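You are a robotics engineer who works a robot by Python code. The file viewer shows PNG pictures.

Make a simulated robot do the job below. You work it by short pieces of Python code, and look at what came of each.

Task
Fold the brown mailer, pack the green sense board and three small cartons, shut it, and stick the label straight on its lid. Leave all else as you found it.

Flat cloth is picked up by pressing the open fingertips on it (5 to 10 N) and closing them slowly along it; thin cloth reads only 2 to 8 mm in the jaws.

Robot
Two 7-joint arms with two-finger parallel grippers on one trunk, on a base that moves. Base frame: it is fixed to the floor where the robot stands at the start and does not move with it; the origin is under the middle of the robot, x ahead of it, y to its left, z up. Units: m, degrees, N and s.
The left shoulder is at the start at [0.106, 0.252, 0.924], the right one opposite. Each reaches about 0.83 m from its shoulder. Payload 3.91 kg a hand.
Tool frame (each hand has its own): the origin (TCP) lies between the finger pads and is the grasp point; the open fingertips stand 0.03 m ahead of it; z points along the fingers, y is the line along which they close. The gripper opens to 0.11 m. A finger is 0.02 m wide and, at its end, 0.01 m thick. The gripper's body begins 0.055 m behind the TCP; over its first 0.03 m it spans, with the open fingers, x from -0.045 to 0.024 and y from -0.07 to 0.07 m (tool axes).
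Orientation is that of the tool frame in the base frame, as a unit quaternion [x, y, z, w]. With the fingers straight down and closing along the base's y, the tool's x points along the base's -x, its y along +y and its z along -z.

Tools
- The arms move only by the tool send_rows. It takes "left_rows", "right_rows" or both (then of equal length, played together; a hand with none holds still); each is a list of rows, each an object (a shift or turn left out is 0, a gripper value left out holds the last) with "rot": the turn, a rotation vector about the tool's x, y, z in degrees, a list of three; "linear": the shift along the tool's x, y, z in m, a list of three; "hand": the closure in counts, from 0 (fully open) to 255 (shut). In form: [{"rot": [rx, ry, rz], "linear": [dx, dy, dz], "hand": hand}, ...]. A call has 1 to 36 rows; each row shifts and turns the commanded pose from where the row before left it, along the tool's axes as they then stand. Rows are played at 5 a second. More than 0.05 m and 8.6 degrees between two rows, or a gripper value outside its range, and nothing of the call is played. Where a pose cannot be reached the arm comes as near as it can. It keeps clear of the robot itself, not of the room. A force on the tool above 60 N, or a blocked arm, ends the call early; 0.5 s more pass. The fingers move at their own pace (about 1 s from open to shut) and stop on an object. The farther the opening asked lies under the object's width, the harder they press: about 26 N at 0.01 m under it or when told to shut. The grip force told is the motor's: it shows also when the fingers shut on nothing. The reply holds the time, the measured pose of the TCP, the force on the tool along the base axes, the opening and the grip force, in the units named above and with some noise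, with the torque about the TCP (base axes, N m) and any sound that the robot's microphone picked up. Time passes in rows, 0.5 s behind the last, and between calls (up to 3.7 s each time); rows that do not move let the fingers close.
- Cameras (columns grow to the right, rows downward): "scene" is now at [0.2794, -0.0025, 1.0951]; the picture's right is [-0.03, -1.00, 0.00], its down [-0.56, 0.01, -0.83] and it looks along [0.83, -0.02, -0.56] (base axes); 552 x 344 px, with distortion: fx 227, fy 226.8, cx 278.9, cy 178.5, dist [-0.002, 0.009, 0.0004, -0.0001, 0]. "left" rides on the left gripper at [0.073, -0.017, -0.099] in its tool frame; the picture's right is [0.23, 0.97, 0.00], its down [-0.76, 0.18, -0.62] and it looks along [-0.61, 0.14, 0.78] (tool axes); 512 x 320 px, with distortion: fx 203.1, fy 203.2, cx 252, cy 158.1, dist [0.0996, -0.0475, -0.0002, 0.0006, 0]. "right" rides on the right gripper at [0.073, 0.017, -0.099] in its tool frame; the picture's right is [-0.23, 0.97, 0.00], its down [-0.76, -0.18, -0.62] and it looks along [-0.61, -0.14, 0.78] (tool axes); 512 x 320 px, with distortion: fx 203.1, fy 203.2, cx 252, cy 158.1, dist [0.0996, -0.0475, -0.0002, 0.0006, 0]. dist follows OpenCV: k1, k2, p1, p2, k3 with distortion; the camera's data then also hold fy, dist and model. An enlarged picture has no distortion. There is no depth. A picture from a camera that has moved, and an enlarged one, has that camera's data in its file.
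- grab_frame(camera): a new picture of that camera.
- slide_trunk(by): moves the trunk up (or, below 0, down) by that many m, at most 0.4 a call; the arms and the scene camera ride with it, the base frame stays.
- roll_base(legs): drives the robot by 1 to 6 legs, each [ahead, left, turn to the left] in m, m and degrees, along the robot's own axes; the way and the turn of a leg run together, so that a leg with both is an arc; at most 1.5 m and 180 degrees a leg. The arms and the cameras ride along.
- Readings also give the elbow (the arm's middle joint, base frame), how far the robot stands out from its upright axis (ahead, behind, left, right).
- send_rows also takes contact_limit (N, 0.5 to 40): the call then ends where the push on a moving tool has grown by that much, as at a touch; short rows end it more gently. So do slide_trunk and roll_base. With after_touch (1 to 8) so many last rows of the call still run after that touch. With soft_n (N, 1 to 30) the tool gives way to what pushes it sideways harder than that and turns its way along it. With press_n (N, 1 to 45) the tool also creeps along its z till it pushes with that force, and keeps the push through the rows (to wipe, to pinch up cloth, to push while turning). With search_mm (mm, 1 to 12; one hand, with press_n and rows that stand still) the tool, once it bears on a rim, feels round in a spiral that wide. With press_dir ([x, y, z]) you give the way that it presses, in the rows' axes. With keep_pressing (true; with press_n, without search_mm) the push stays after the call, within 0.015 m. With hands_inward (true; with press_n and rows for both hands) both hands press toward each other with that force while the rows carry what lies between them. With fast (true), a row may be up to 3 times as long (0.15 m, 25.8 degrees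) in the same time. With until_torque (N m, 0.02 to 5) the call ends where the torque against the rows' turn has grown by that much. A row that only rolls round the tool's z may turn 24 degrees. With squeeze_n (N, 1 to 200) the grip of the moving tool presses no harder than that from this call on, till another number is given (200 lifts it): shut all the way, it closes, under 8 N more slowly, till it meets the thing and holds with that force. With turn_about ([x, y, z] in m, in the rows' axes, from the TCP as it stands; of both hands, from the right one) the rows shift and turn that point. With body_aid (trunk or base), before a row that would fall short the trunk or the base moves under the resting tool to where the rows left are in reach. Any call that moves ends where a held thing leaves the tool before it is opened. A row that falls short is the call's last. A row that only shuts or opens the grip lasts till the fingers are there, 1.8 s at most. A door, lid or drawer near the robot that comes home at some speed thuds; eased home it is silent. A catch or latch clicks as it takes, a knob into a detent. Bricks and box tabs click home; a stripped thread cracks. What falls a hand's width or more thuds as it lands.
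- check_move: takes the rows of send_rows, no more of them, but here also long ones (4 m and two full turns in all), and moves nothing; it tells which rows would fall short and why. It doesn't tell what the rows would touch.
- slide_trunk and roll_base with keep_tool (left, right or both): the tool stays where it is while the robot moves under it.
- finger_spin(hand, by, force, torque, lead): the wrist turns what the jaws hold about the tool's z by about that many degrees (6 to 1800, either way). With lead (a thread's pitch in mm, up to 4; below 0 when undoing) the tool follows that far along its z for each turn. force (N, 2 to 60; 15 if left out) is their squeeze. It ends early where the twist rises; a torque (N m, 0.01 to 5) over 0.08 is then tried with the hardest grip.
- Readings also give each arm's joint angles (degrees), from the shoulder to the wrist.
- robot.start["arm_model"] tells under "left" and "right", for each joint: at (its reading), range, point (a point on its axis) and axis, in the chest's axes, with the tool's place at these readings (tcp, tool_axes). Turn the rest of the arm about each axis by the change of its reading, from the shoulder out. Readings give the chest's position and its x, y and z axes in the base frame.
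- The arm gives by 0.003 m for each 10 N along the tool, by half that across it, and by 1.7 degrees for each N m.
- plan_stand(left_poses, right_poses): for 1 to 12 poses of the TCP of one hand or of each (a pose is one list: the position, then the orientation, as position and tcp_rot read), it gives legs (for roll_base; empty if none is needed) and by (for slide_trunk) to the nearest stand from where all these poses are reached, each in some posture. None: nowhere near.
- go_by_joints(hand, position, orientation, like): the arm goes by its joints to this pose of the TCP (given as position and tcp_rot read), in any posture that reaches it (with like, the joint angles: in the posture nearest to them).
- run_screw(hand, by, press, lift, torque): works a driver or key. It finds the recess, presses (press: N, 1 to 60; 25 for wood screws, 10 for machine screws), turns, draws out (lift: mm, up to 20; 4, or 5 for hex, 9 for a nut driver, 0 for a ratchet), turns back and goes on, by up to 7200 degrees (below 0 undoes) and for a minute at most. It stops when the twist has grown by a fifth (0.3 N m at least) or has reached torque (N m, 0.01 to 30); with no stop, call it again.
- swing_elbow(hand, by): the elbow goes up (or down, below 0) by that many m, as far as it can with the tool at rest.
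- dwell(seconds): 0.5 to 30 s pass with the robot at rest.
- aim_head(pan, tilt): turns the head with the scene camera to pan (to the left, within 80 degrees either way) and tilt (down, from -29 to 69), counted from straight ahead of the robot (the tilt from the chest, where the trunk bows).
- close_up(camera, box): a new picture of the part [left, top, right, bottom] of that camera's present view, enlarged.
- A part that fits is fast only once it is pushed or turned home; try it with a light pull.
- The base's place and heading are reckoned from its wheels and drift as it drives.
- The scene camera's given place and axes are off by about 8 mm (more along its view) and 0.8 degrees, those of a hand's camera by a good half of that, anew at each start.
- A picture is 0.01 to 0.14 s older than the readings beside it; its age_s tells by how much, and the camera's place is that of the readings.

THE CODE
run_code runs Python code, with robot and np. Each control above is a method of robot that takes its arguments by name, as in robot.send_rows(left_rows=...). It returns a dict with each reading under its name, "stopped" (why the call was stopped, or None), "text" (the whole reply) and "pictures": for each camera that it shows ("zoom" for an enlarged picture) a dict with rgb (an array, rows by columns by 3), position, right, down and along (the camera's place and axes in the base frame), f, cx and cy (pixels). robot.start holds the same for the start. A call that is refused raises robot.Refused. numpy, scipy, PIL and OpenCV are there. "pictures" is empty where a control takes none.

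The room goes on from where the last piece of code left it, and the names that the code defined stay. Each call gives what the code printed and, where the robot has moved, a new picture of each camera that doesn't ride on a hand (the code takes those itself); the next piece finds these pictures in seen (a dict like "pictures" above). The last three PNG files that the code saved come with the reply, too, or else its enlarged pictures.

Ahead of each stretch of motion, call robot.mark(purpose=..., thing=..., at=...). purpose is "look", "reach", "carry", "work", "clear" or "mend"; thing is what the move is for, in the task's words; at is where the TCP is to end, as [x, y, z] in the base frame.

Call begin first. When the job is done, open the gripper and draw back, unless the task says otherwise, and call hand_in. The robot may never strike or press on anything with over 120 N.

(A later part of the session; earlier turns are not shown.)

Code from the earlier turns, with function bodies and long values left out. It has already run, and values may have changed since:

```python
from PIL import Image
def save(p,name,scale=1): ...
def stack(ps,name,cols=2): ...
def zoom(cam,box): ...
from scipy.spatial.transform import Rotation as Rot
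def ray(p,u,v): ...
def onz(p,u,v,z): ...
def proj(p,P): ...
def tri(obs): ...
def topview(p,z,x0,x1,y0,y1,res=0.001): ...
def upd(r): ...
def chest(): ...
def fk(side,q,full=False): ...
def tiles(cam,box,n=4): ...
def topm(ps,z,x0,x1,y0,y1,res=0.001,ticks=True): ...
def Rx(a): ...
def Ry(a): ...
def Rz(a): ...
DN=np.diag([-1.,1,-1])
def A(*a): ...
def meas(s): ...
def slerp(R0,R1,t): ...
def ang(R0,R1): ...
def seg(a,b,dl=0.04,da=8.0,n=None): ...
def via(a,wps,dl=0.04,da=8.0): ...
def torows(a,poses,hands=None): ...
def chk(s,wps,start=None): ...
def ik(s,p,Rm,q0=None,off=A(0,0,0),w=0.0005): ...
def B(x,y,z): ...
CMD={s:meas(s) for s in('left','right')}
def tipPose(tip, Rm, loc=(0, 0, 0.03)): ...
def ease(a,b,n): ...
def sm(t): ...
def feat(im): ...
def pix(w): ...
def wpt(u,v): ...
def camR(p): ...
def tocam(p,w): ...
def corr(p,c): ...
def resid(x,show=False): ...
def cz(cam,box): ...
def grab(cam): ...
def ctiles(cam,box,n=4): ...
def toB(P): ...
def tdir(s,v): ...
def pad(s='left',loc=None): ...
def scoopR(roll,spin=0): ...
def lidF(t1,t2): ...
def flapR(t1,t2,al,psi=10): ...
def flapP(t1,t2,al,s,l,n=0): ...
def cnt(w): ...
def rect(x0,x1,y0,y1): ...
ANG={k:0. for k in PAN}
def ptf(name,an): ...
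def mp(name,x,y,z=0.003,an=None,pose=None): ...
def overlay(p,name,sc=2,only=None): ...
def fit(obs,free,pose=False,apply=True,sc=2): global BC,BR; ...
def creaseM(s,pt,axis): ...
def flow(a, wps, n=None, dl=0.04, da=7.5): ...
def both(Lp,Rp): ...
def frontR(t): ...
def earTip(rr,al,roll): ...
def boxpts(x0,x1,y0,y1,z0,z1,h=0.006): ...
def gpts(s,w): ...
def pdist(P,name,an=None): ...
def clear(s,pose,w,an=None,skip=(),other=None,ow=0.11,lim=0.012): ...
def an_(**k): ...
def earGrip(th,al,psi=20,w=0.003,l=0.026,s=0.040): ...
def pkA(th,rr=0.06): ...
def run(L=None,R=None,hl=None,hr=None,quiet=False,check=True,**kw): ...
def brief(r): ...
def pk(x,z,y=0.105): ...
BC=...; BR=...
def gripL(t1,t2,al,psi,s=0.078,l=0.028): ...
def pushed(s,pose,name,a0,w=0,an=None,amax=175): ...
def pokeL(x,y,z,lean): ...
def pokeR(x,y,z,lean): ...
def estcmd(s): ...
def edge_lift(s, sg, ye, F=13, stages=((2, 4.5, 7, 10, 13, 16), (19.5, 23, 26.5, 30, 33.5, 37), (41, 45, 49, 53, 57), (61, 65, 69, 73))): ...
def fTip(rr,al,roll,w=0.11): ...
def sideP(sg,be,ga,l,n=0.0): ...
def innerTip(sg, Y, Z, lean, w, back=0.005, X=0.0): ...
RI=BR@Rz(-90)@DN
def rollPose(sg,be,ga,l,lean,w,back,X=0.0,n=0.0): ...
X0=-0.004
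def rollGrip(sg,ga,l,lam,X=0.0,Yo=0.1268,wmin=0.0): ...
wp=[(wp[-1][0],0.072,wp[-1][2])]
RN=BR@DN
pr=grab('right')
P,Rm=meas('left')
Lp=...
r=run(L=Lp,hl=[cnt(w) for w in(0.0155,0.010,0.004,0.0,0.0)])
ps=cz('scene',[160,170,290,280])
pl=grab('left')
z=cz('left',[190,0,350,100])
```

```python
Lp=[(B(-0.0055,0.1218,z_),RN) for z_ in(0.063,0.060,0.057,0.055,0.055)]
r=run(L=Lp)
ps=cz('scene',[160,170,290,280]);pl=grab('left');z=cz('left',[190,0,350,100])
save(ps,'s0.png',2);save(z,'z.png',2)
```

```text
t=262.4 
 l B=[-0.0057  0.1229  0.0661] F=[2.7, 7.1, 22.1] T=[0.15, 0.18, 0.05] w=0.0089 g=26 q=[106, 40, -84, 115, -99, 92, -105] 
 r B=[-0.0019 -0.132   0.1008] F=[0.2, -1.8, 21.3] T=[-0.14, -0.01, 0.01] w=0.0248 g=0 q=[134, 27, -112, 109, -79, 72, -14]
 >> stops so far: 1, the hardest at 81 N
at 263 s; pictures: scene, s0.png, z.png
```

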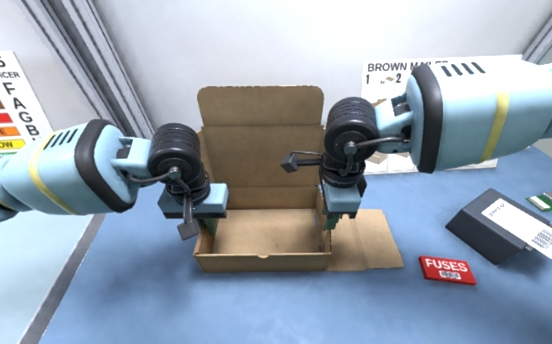

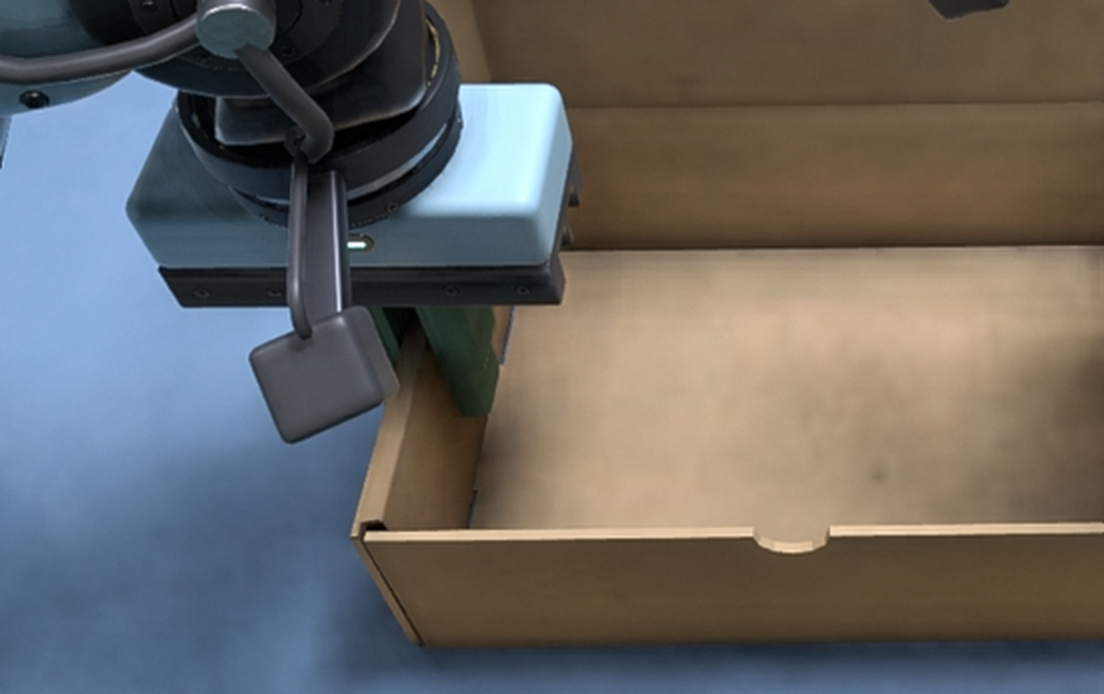

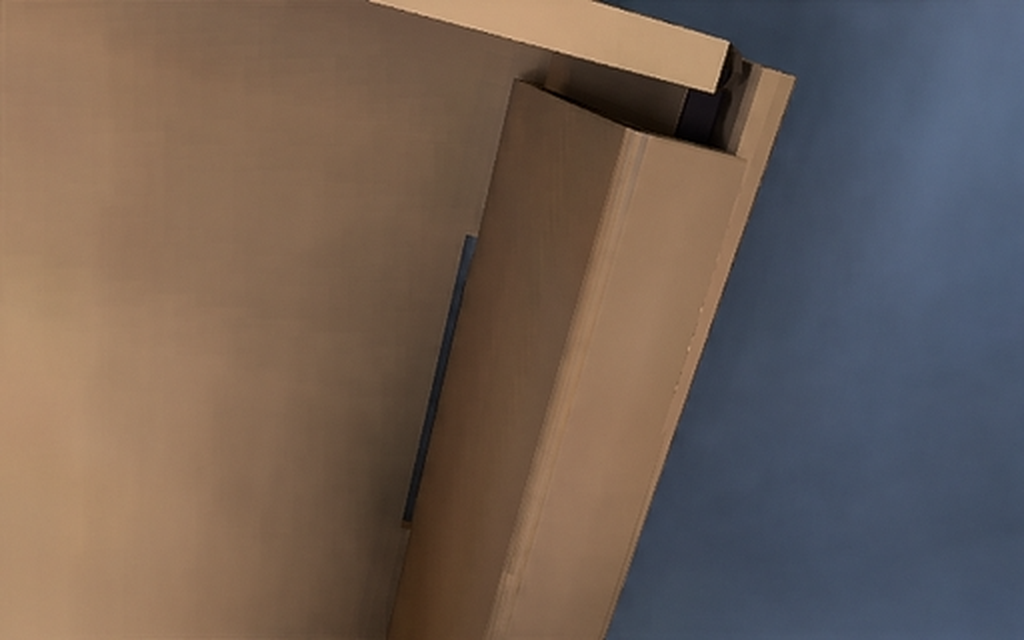

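```python
z1=cz('scene',[188,236,228,266]);z2=cz('scene',[205,205,245,240]);z3=cz('left',[240,25,290,95])
save(z1,'z1.png',2);save(z2,'z2.png',2);save(z3,'z3.png',2)
print(z1['rgb'].shape,z2['rgb'].shape,z3['rgb'].shape)
```

```text
(347, 552, 3) (347, 552, 3) (320, 512, 3)
at 263 s; pictures: z1.png, z2.png, z3.png
```

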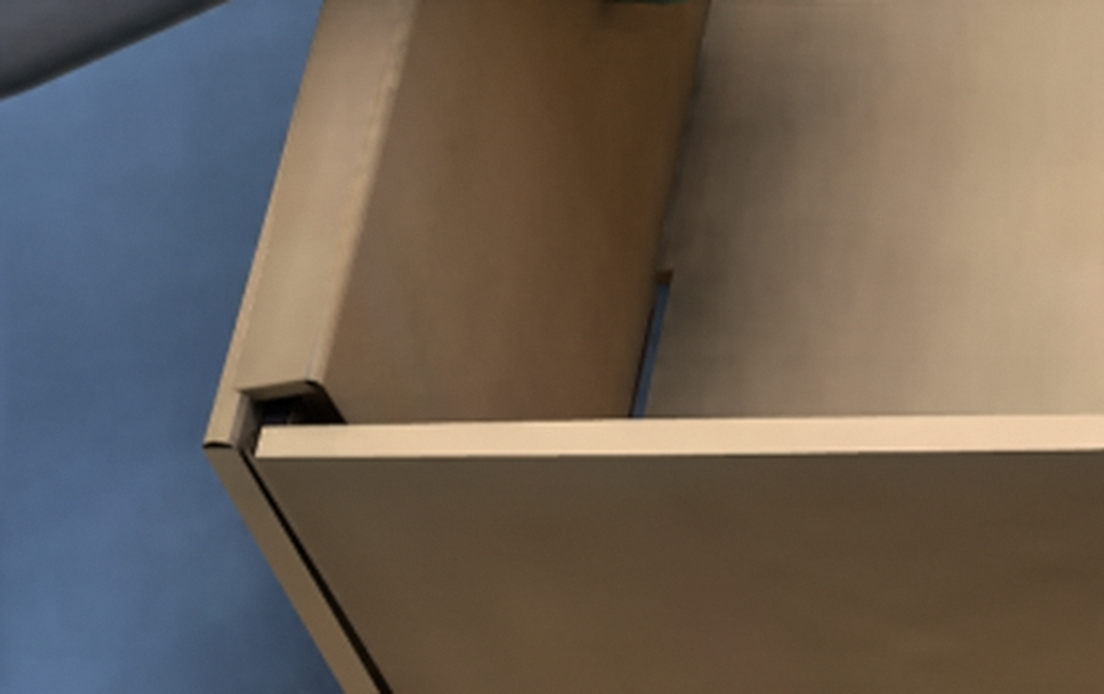

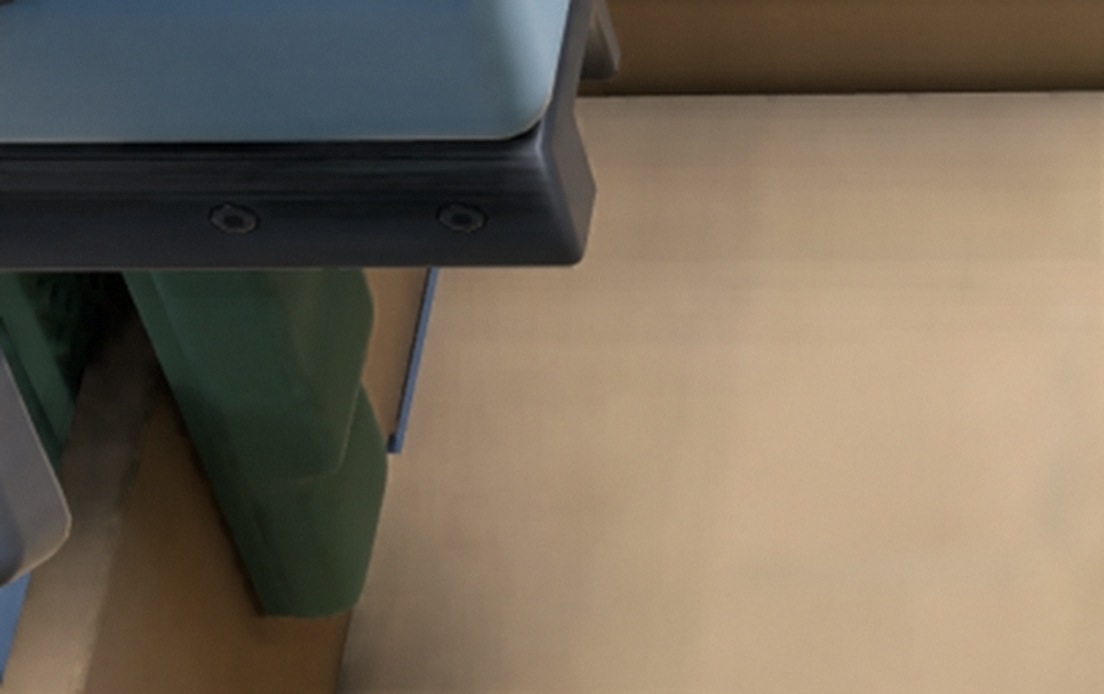

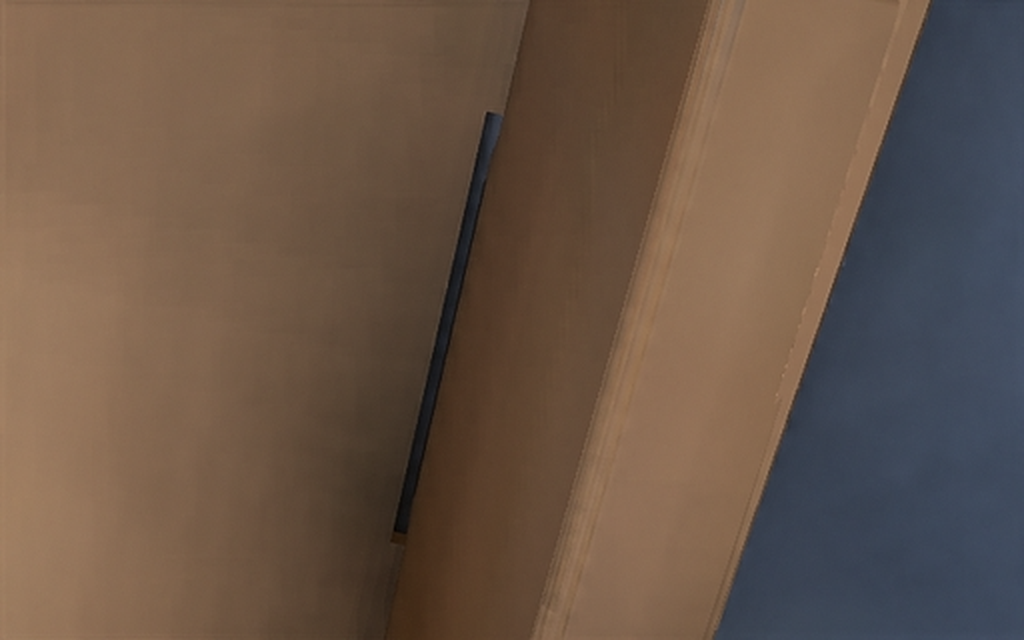

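```python
Lp=[(B(-0.0055,0.1225,z_),RN) for z_ in(0.052,0.049,0.046,0.044,0.044)]
r=run(L=Lp)
z1=cz('scene',[188,236,228,266]);z=cz('left',[190,0,350,100])
save(z1,'z1.png',2);save(z,'z.png',2)
```

```text
t=263.7 
 l B=[-0.007   0.1223  0.0578] F=[0.3, 4.4, 28.0] T=[0.22, -0.05, 0.12] w=0.0095 g=26 q=[105, 40, -85, 115, -100, 91, -105] 
 r B=[-0.002  -0.1322  0.1009] F=[1.1, -2.1, 21.0] T=[-0.08, -0.01, 0.0] w=0.0249 g=0 q=[134, 27, -112, 109, -79, 72, -14]
 >> heard: click, click | stops so far: 1, the hardest at 81 N
at 264 s; pictures: scene, z1.png, z.png
```

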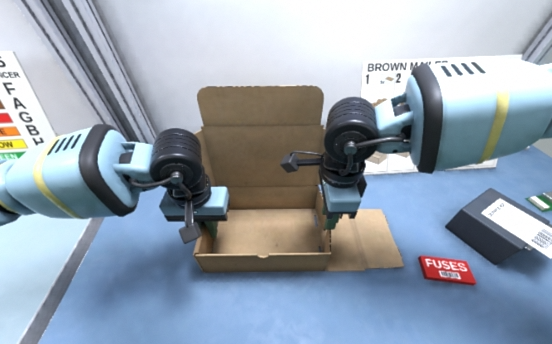

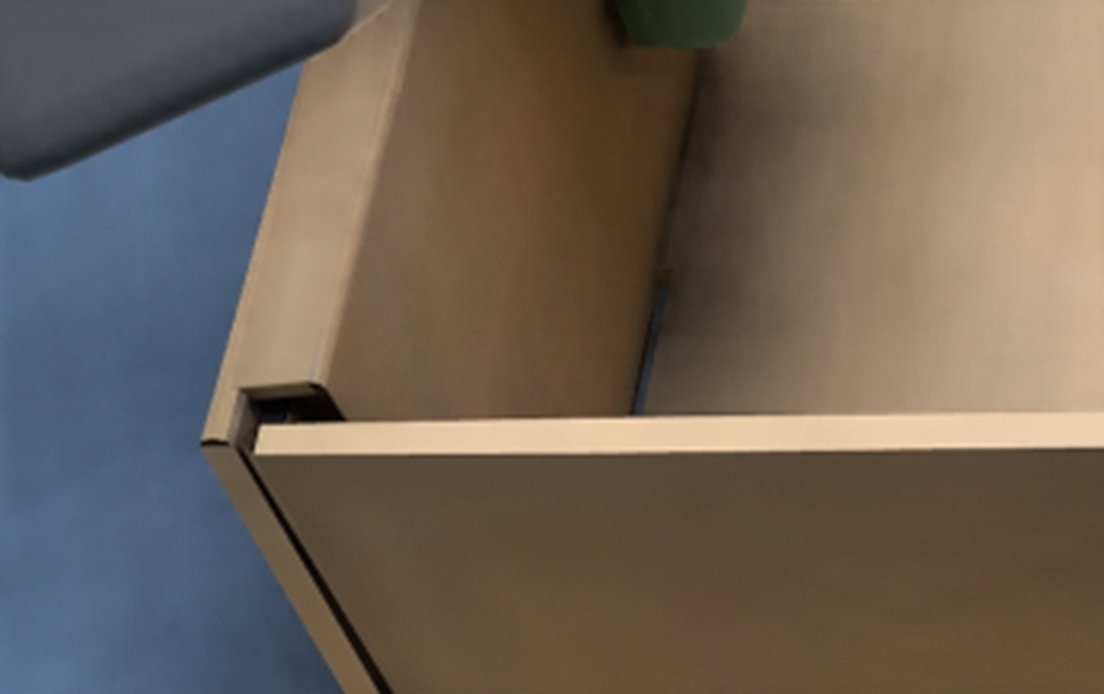

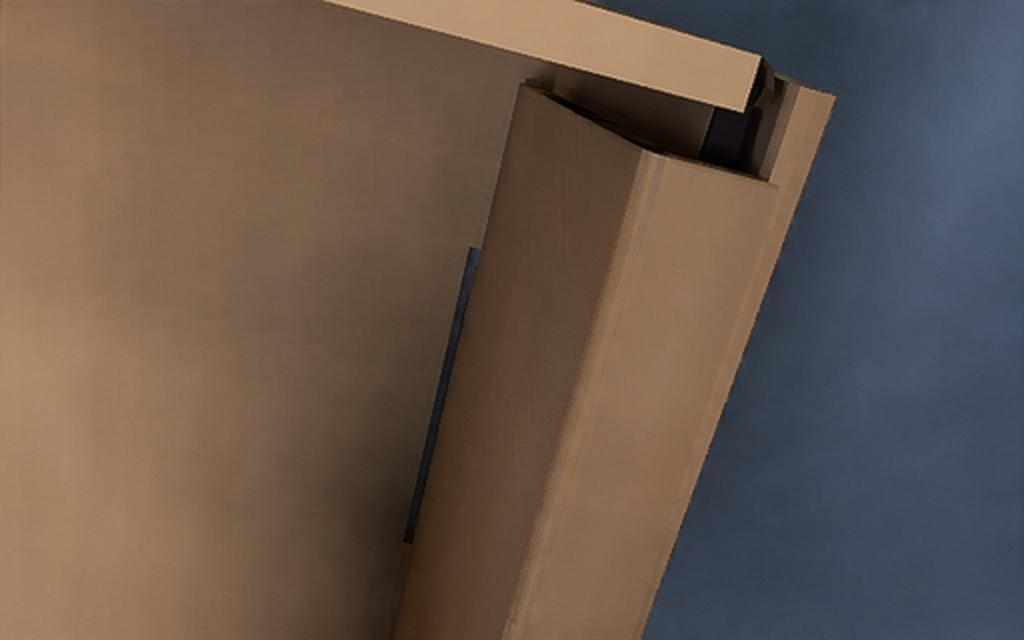

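```python
ANG.update(topL=87,inL=93,outL=90)
ts=ctiles('scene',[380,150,552,300],2)
Image.fromarray(topm(ts,0.842,0.56,0.98,-0.45,0.10,0.0005)).save('t.png')
z=cz('scene',[400,170,552,295]);save(z,'z.png',2)
```

```text
at 264 s; pictures: t.png, z.png
```

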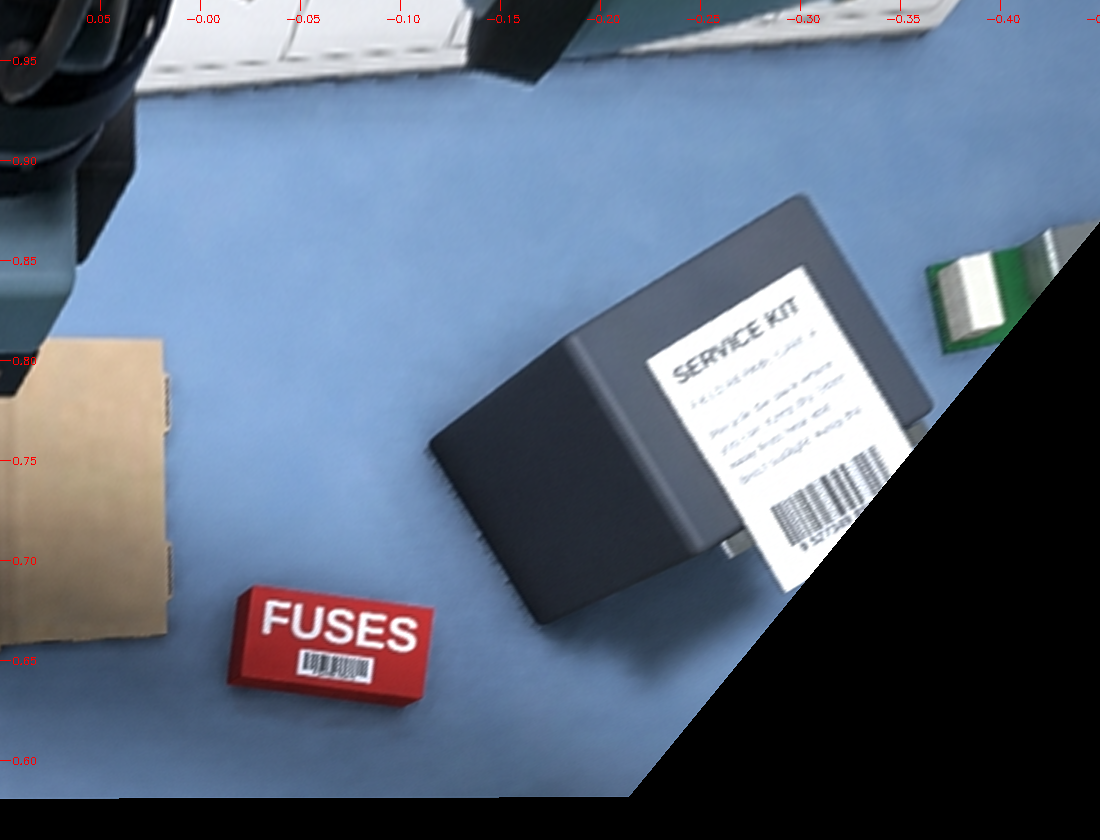

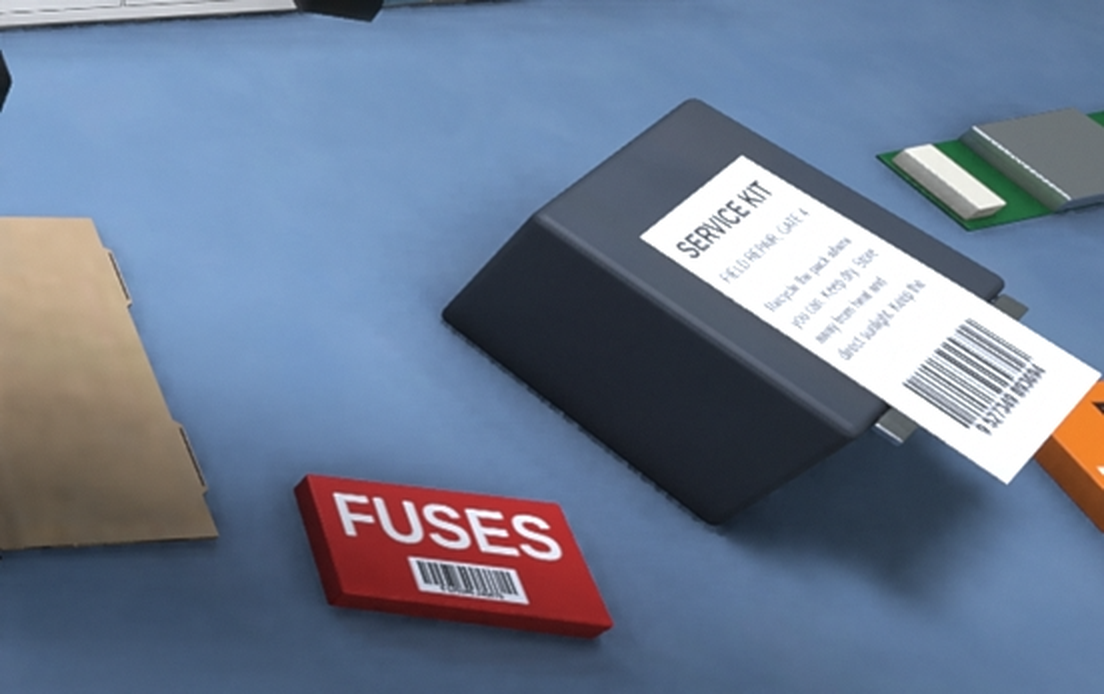

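```python
PIV=A(0,0.1265,0)
L0=toB(meas('left')[0])-A(0,0.0003,0.003)
def tiltL(phi): return (B(*(PIV+Rx(-phi)@(L0-PIV))),BR@Rx(-phi)@DN)
CMD['right']=estcmd('right')
Rp=flow(CMD['right'],[(B(-0.002,-0.135,0.125),RI),(B(-0.004,-0.20,0.16),BR@Rx(8)@Rz(-62)@DN),(B(-0.004,-0.31,0.13),BR@Rx(24)@Rz(-15)@DN),innerTip(-1,-0.303,0.048,32,0.02,0.01,X0)])
n=len(Rp);print(n)
ph=np.clip((np.arange(1,n+1)-7)/(n-7),0,1);ph=10*(3*ph**2-2*ph**3)
Lp=seg(CMD['left'],tiltL(0),n=4)+[tiltL(p) for p in ph[4:]]
for p,f in zip(Rp,ph): print(toB(p[0]).round(3),round(f,1),clear('right',p,0.025))
print(both(Lp,Rp))
print(ik('right',*Rp[-1]))
```

```text
14
[-0.002 -0.136  0.127] 0.0 {'tab': 0.097}
[-0.002 -0.147  0.141] 0.0 {'tab': 0.111}
[-0.003 -0.165  0.152] 0.0 {'tab': 0.121}
[-0.004 -0.184  0.158] 0.0 {'tab': 0.126}
[-0.004 -0.202  0.16 ] 0.0 {'tab': 0.127}
[-0.004 -0.219  0.159] 0.0 {'tab': 0.126}
[-0.004 -0.236  0.157] 0.0 {'tab': 0.122}
[-0.004 -0.253  0.154] 0.6 {'tab': 0.118}
[-0.004 -0.27   0.149] 2.0 {'tab': 0.113}
[-0.004 -0.286  0.143] 3.9 {'tab': 0.106}
[-0.004 -0.301  0.136] 6.1 {'tab': 0.098}
[-0.004 -0.314  0.126] 8.0 {'tab': 0.088}
[-0.004 -0.326  0.099] 9.4 {'tab': 0.061}
[-0.004 -0.336  0.063] 10.0 {'tab': 0.025}
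every row is in reach
(array([ 116.0747,   70.9576, -102.6218,  106.8972,  -64.4265,   61.2157, -155.3213]), np.float64(7.735013718293435e-07), np.float64(0.0004957375972824958), array([ 0.4727, -0.282 ,  1.1319]))
at 264 s; pictures: scene
```

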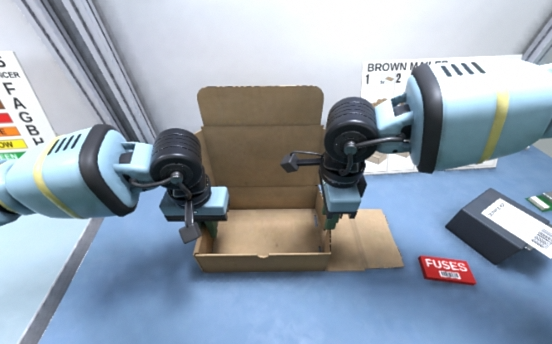

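```python
robot.mark(purpose='reach',thing='brown mailer',at=Rp[-1][0].tolist())
r=run(L=Lp,R=Rp,hr=[cnt(0.028)]*3+[cnt(0.02)]*11)
ps=grab('scene');pr=grab('right')
BC0,BR0=BC.copy(),BR.copy()
BR=BR0@Rx(-10);BC=BC0+BR0@PIV-BR@PIV
overlay(ps,'s.png');overlay(pr,'r.png')
BC,BR=BC0.copy(),BR0.copy()
```

```text
t=267.0 
 l B=[-0.0069  0.1307  0.0568] F=[1.0, 1.8, 4.5] T=[0.23, -0.24, 0.16] w=0.0091 g=26 q=[102, 47, -83, 117, -97, 82, -110] 
 r B=[-0.003  -0.3355  0.0644] F=[-0.7, 0.1, 0.2] T=[-0.03, -0.03, -0.03] w=0.0200 g=0 q=[116, 71, -102, 107, -64, 62, -154]
 >> stops so far: 1, the hardest at 81 N
at 267 s; pictures: scene, s.png, r.png
```

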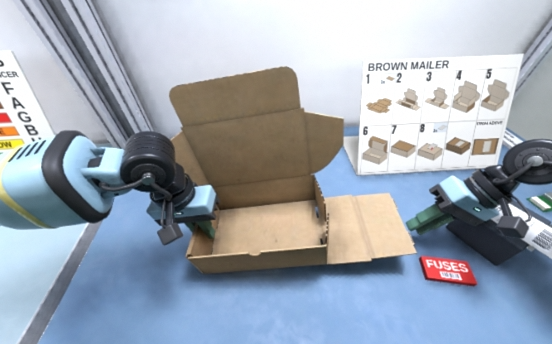

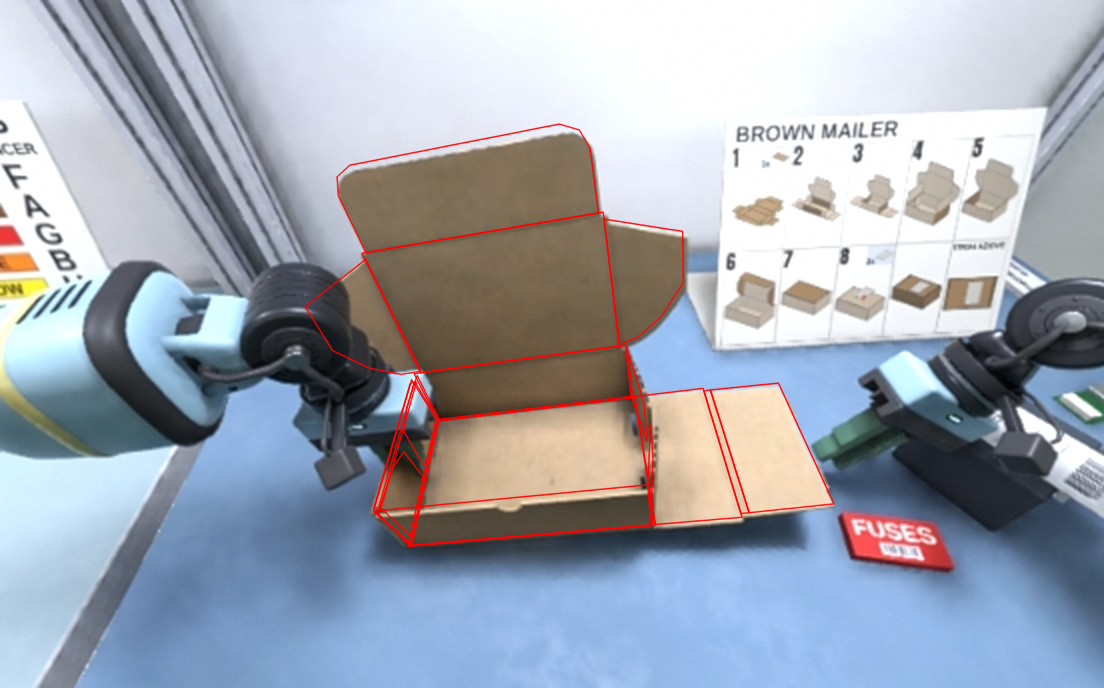

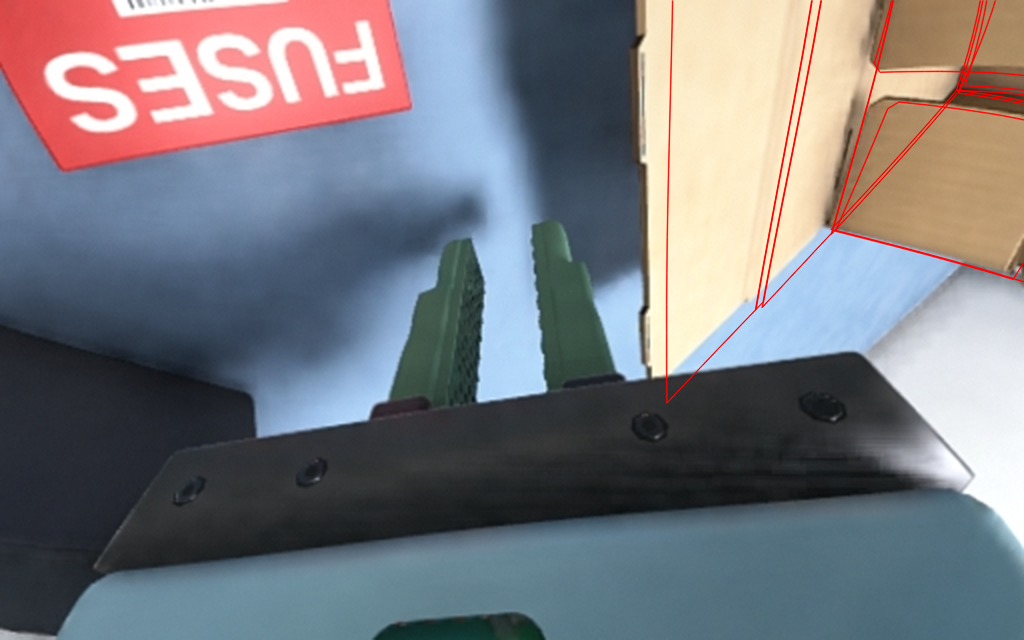

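```python
def edgeTip(phi,be,ga,w,eng=0.015):
    P,an=sideP(-1,be,ga,0.0762);b=PIV+Rx(-phi)@(toB(P)-PIV)
    return innerTip(-1,b[1]+eng*0.53,b[2]-eng*0.848,32,w,0.01,X0),an
wp=[(innerTip(-1,-0.288,0.047,32,0.02,0.01,X0),0.02,10,ANG)]
for phi,be,ga,w in[(10,-1,0,.02),(8.5,6,2,.02),(6,14,5,.02),(3,23,8,.024),(0.8,31,11,.029),(0,38,13,.034)]:
    p,an=edgeTip(phi,be,ga,w);wp.append((p,w,phi,an))
for be,ga,l,lean,w,bk in[(45,15,.061,32,.038,.01),(53,17,.06,32,.042,.01),(61,20,.06,32,.047,.01),(69,23,.06,32,.052,.01),(77,26,.059,32,.057,.01),(84,28,.059,31,.062,.01),(90,31,.058,30,.067,.01),(90,44,.058,28,.072,.009)]:
    p,an=rollPose(-1,be,ga,l,lean,w,bk,X0);an.update(efR=90,ebR=90);wp.append((p,w,0,an))
prev=CMD['right']
for p,w,phi,an in wp:
    print(toB(p[0]).round(3),round(np.linalg.norm(p[0]-prev[0]),3),clear('right',p,w,an,ow=0.01));prev=p
L0=L0-A(0,0,0.002)
Lp=[tiltL(x[2]) for x in wp];Rp=[x[0] for x in wp]
print(both(Lp,Rp))
robot.mark(purpose='work',thing='brown mailer',at=Rp[-1][0].tolist())
r=run(L=Lp,R=Rp,hr=[cnt(x[1]) for x in wp])
ANG.update(wp[-1][3])
ps=cz('scene',[180,120,420,290]);pr=grab('right')
overlay(ps,'s.png');overlay(pr,'r.png')
```

```text
[-0.004 -0.321  0.062] 0.015 {'tab': 0.026}
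[-0.004 -0.308  0.071] 0.016 {'tab': 0.035}
[-0.004 -0.305  0.083] 0.012 {'tab': 0.047}
[-0.004 -0.3    0.091] 0.009 {'tab': 0.055}
[-0.004 -0.294  0.096] 0.008 {'tab': 0.059, 'f:inR': 0.001}
[-0.004 -0.285  0.102] 0.011 {'tab': 0.064, 'f:inR': 0.0}
[-0.004 -0.273  0.113] 0.015 {'tab': 0.073, 'f:inR': 0.0}
[-0.004 -0.258  0.126] 0.02 {'tab': 0.085, 'f:inR': 0.0}
[-0.004 -0.241  0.137] 0.021 {'tab': 0.095, 'f:inR': 0.0}
[-0.004 -0.221  0.145] 0.021 {'tab': 0.102, 'f:inR': 0.0}
[-0.004 -0.201  0.15 ] 0.021 {'tab': 0.105, 'f:inR': 0.0}
[-0.004 -0.18   0.15 ] 0.021 {'tab': 0.104, 'f:inR': 0.0}
[-0.004 -0.162  0.148] 0.018 {'tab': 0.102, 'f:inR': 0.0}
[-0.004 -0.147  0.143] 0.016 {'tab': 0.096, 'f:inR': 0.0}
[-0.004 -0.137  0.137] 0.012 {'tab': 0.088, 'f:inR': 0.0}
every row is in reach
t=270.4 
 l B=[-0.007   0.1215  0.0574] F=[1.1, 3.6, 11.5] T=[0.05, -0.14, 0.05] w=0.0091 g=26 q=[105, 40, -86, 115, -99, 91, -104] 
 r B=[-0.0028 -0.1388  0.1376] F=[0.5, -2.4, 0.8] T=[0.0, -0.02, -0.09] w=0.0722 g=0 q=[127, 45, -102, 115, -72, 58, -117]
 >> stops so far: 1, the hardest at 81 N
at 271 s; pictures: scene, s.png, r.png
```

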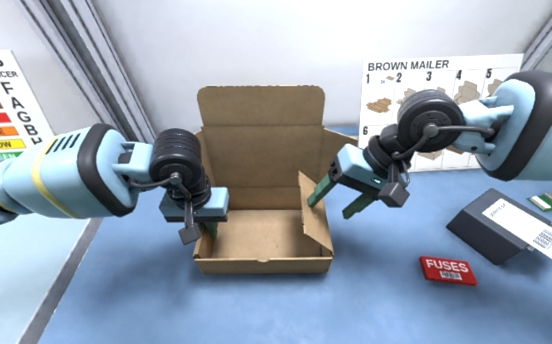

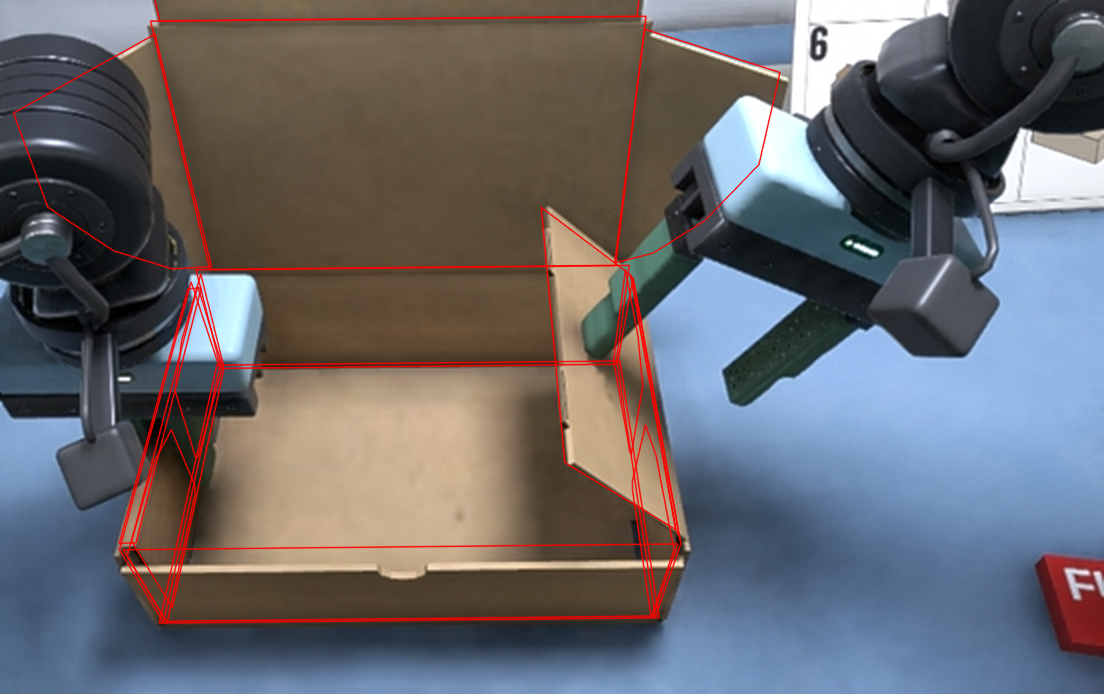

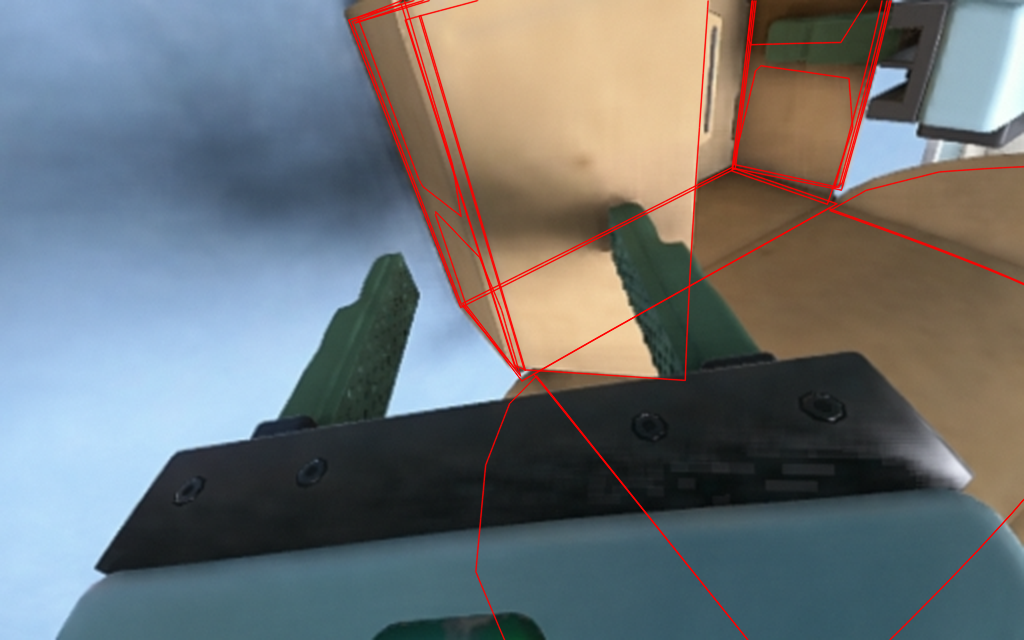

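```python
ANG.update(front=84,back=84)
wp=[]
for be,ga,l,lean,w,bk in[(90,57,.058,26,.072,.007),(90,70,.058,24,.072,.005)]:
    p,an=rollPose(-1,be,ga,l,lean,w,bk,X0);wp.append((p,w,an))
for ga,l,lam,Yo in[(82,.058,20,.131),(93,.057,16,.129),(104,.056,11,.128),(115,.056,6,.1275),(126,.056,2,.1272),(137,.055,0,.127),(148,.055,0,.127)]:
    wp.append(rollGrip(-1,ga,l,lam,X0,Yo))
W=[0.072,0.072,0.068,0.0645,0.0645,0.060,0.055,0.047,0.039]
Rp=[x[0] for x in wp]
for w,z_ in[(0.031,0.0665),(0.023,0.066)]:
    Rp.append((B(X0,-0.127+w/2,z_),RN));W.append(w)
for p,w in zip(Rp,W): print(toB(p[0]).round(4),clear('right',p,w,skip=('inR','outR','topR','efR','ebR'),ow=0.01))
robot.mark(purpose='work',thing='brown mailer',at=B(X0,-0.122,0.058).tolist())
r=run(R=Rp,hr=[cnt(w) for w in W])
ps=cz('scene',[250,190,380,290]);pr=grab('right')
save(ps,'s.png',2);save(pr,'r.png',2)
```

```text
[-0.004  -0.1254  0.1291] {'tab': 0.082}
[-0.004  -0.1164  0.1196] {'tab': 0.074}
[-0.004  -0.1091  0.1118] {'tab': 0.069}
[-0.004  -0.106   0.1039] {'tab': 0.063}
[-0.004  -0.1019  0.0973] {'tab': 0.06}
[-0.004  -0.1005  0.0899] {'tab': 0.056, 'b:inR': 0.005}
[-0.004  -0.1007  0.0822] {'tab': 0.051, 'b:inR': 0.0}
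[-0.004  -0.1032  0.075 ] {'tab': 0.045, 'b:inR': 0.0}
[-0.004  -0.1072  0.0677] {'tab': 0.038, 'b:inR': 0.0}
[-0.004  -0.1115  0.0665] {'tab': 0.036, 'b:inR': 0.0}
[-0.004  -0.1155  0.066 ] {'tab': 0.036, 'b:inR': 0.0}
t=272.9 
 l B=[-0.007   0.1215  0.0574] F=[0.1, 1.5, 11.7] T=[0.04, -0.12, 0.02] w=0.0091 g=26 q=[105, 40, -86, 115, -100, 91, -104] 
 r B=[-0.0033 -0.1162  0.0687] F=[2.4, -2.2, 3.1] T=[0.13, -0.03, -0.01] w=0.0242 g=3 q=[130, 24, -113, 108, -83, 71, -101]
 >> stops so far: 1, the hardest at 81 N
at 273 s; pictures: scene, s.png, r.png
```

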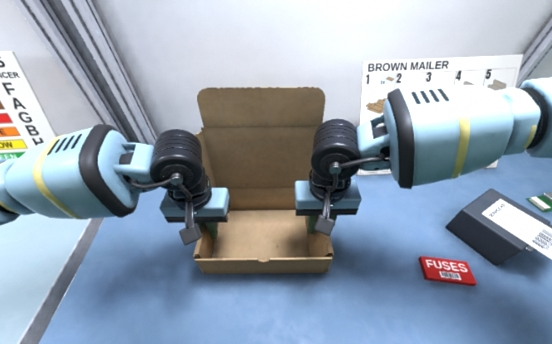

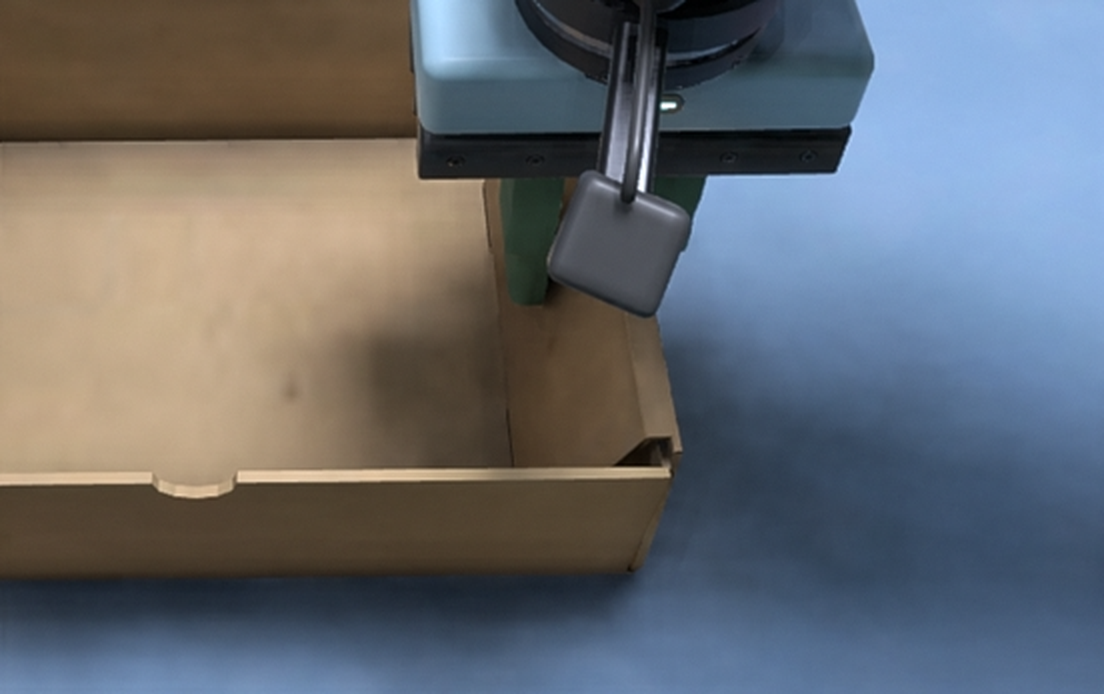

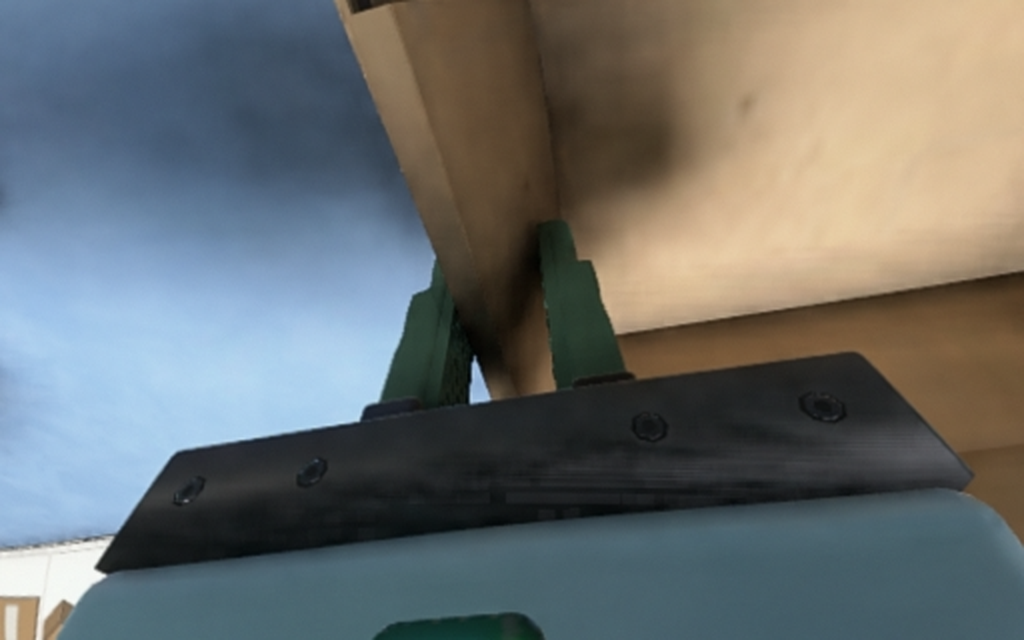

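```python
Rp=[(B(X0,y_,z_),RN) for y_,z_ in[(-0.1192,0.067),(-0.1215,0.0685),(-0.1222,0.0685),(-0.1222,0.0685),(-0.1222,0.0685)]]
r=run(R=Rp,hr=[cnt(w) for w in(0.0155,0.008,0.0,0.0,0.0)])
pr=grab('right');save(pr,'r0.png',2)
if r['right_width']<0.0115:
    r=run(R=[(B(X0,-0.1224,z_),RN) for z_ in(0.063,0.058,0.053,0.049,0.046,0.045)])
ps=cz('scene',[280,220,360,280]);pr=cz('right',[150,0,310,100])
save(ps,'s.png',2);save(pr,'r.png',2)
```

```text
t=275.2 
 l B=[-0.007   0.1215  0.0574] F=[1.6, 2.2, 11.1] T=[0.06, -0.05, 0.03] w=0.0091 g=26 q=[105, 40, -86, 115, -100, 91, -104] 
 r B=[-0.0035 -0.1234  0.0698] F=[0.9, -1.9, 4.8] T=[-0.03, 0.06, 0.04] w=0.0087 g=26 q=[130, 25, -113, 108, -83, 71, -102]
 >> stops so far: 1, the hardest at 81 N
t=276.5 
 l B=[-0.007   0.1216  0.0574] F=[4.8, 2.3, 9.1] T=[0.07, -0.07, -0.01] w=0.0091 g=26 q=[105, 40, -86, 115, -100, 91, -104] 
 r B=[-0.003  -0.1235  0.0607] F=[-0.9, -5.8, 36.2] T=[-0.22, 0.04, -0.02] w=0.0092 g=26 q=[129, 25, -114, 108, -84, 69, -102]
 >> heard: click, click | stops so far: 1, the hardest at 81 N
at 277 s; pictures: scene, r0.png, s.png, r.png
```

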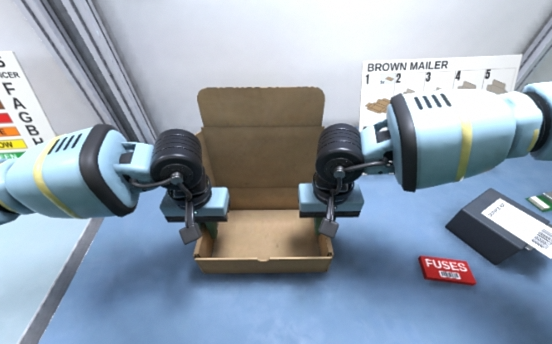

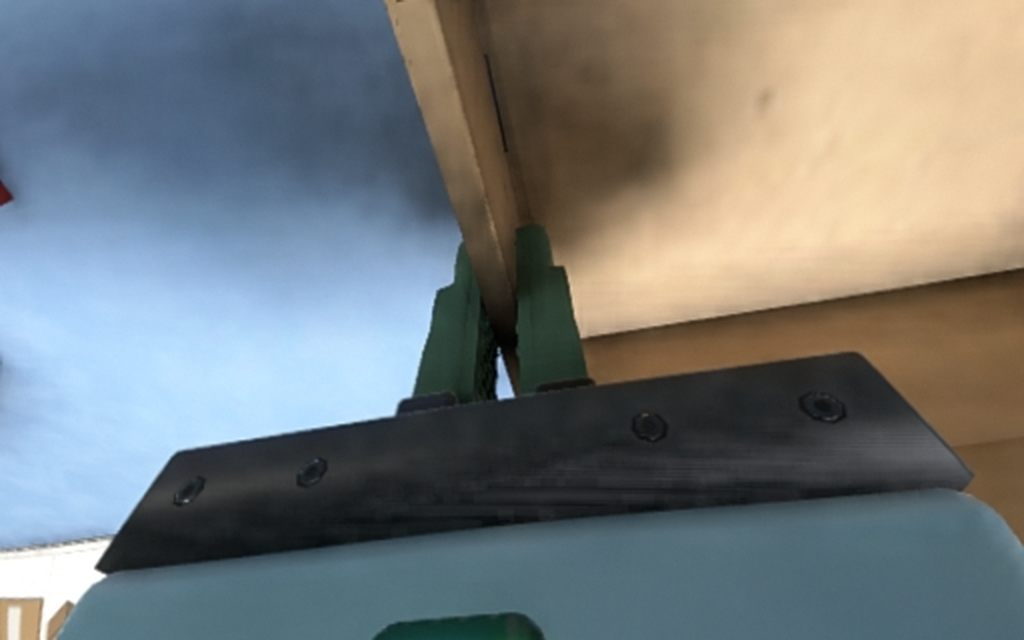

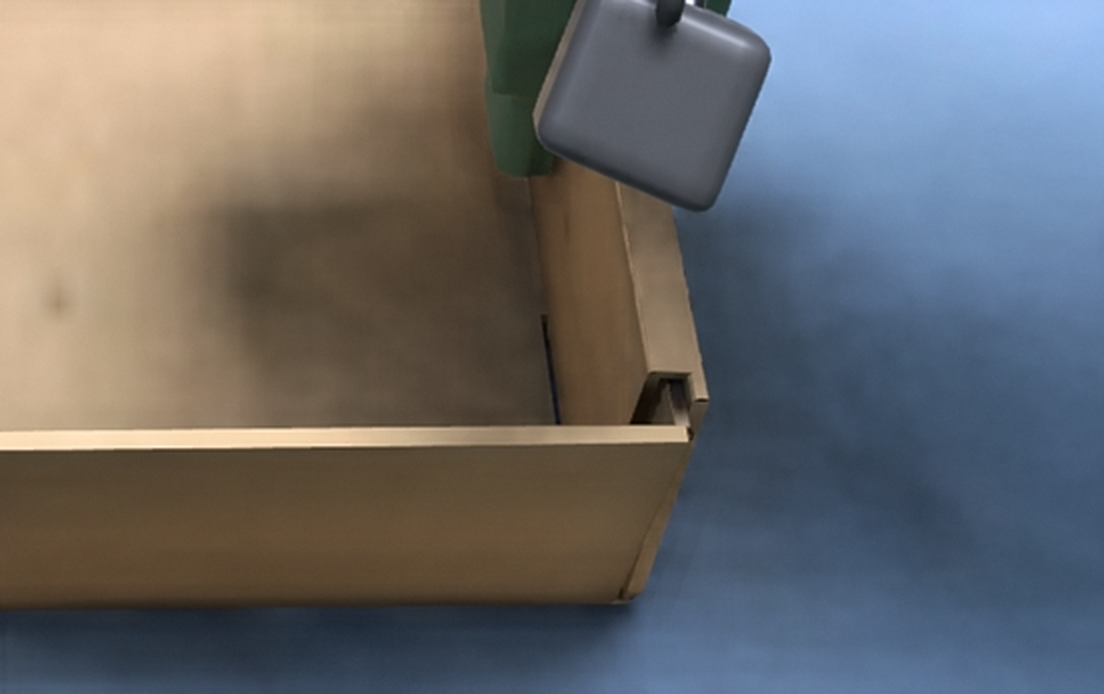

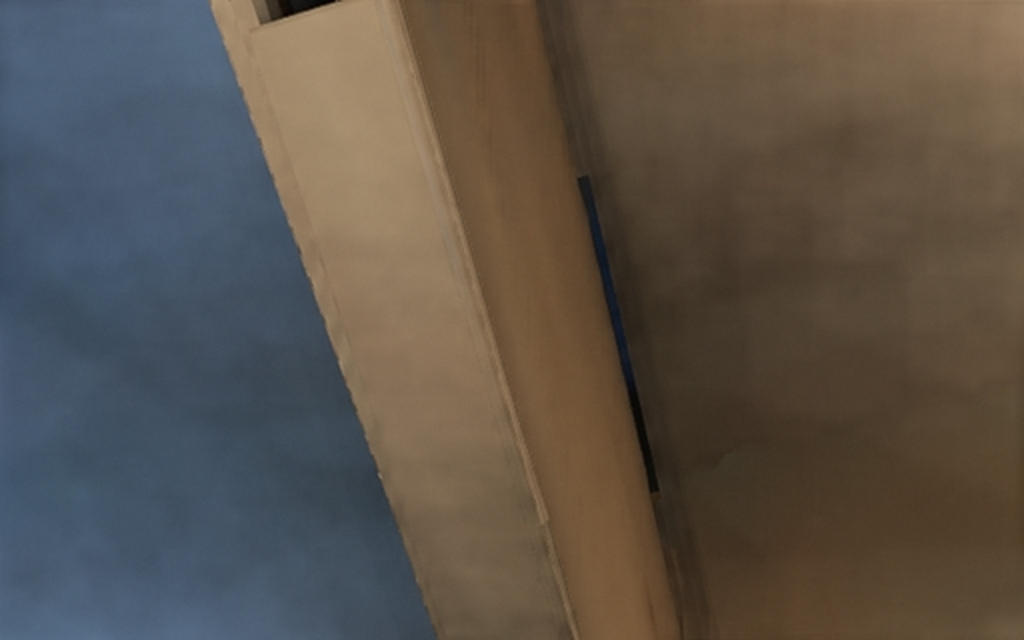

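```python
ANG.update(topR=90,inR=90,outR=90)
p=grab('scene');print(p['position'],p['along'])
robot.mark(purpose='look',thing='three small cartons',at=meas('right')[0].tolist())
r=upd(robot.aim_head(pan=-38,tilt=38));brief(r)
ps=grab('scene');print(ps['position'],ps['along'],ps['right']);save(ps,'s.png',2)
```

```text
[0.4634 0.2734 1.3089] [ 0.6984  0.0071 -0.7156]
t=277.9 
 l B=[-0.0071  0.1216  0.0574] F=[5.4, 2.1, 9.0] T=[0.05, -0.03, 0.01] w=0.0091 g=26 q=[105, 40, -86, 115, -100, 91, -104] 
 r B=[-0.003  -0.1235  0.0606] F=[-0.5, -5.8, 34.4] T=[-0.21, 0.06, -0.04] w=0.0091 g=26 q=[130, 25, -114, 108, -84, 69, -102]
 >> stops so far: 1, the hardest at 81 N
[0.4512 0.2248 1.3182] [ 0.6185 -0.4769 -0.6246] [-0.6146 -0.7889 -0.0062]
at 278 s; pictures: scene, s.png
```

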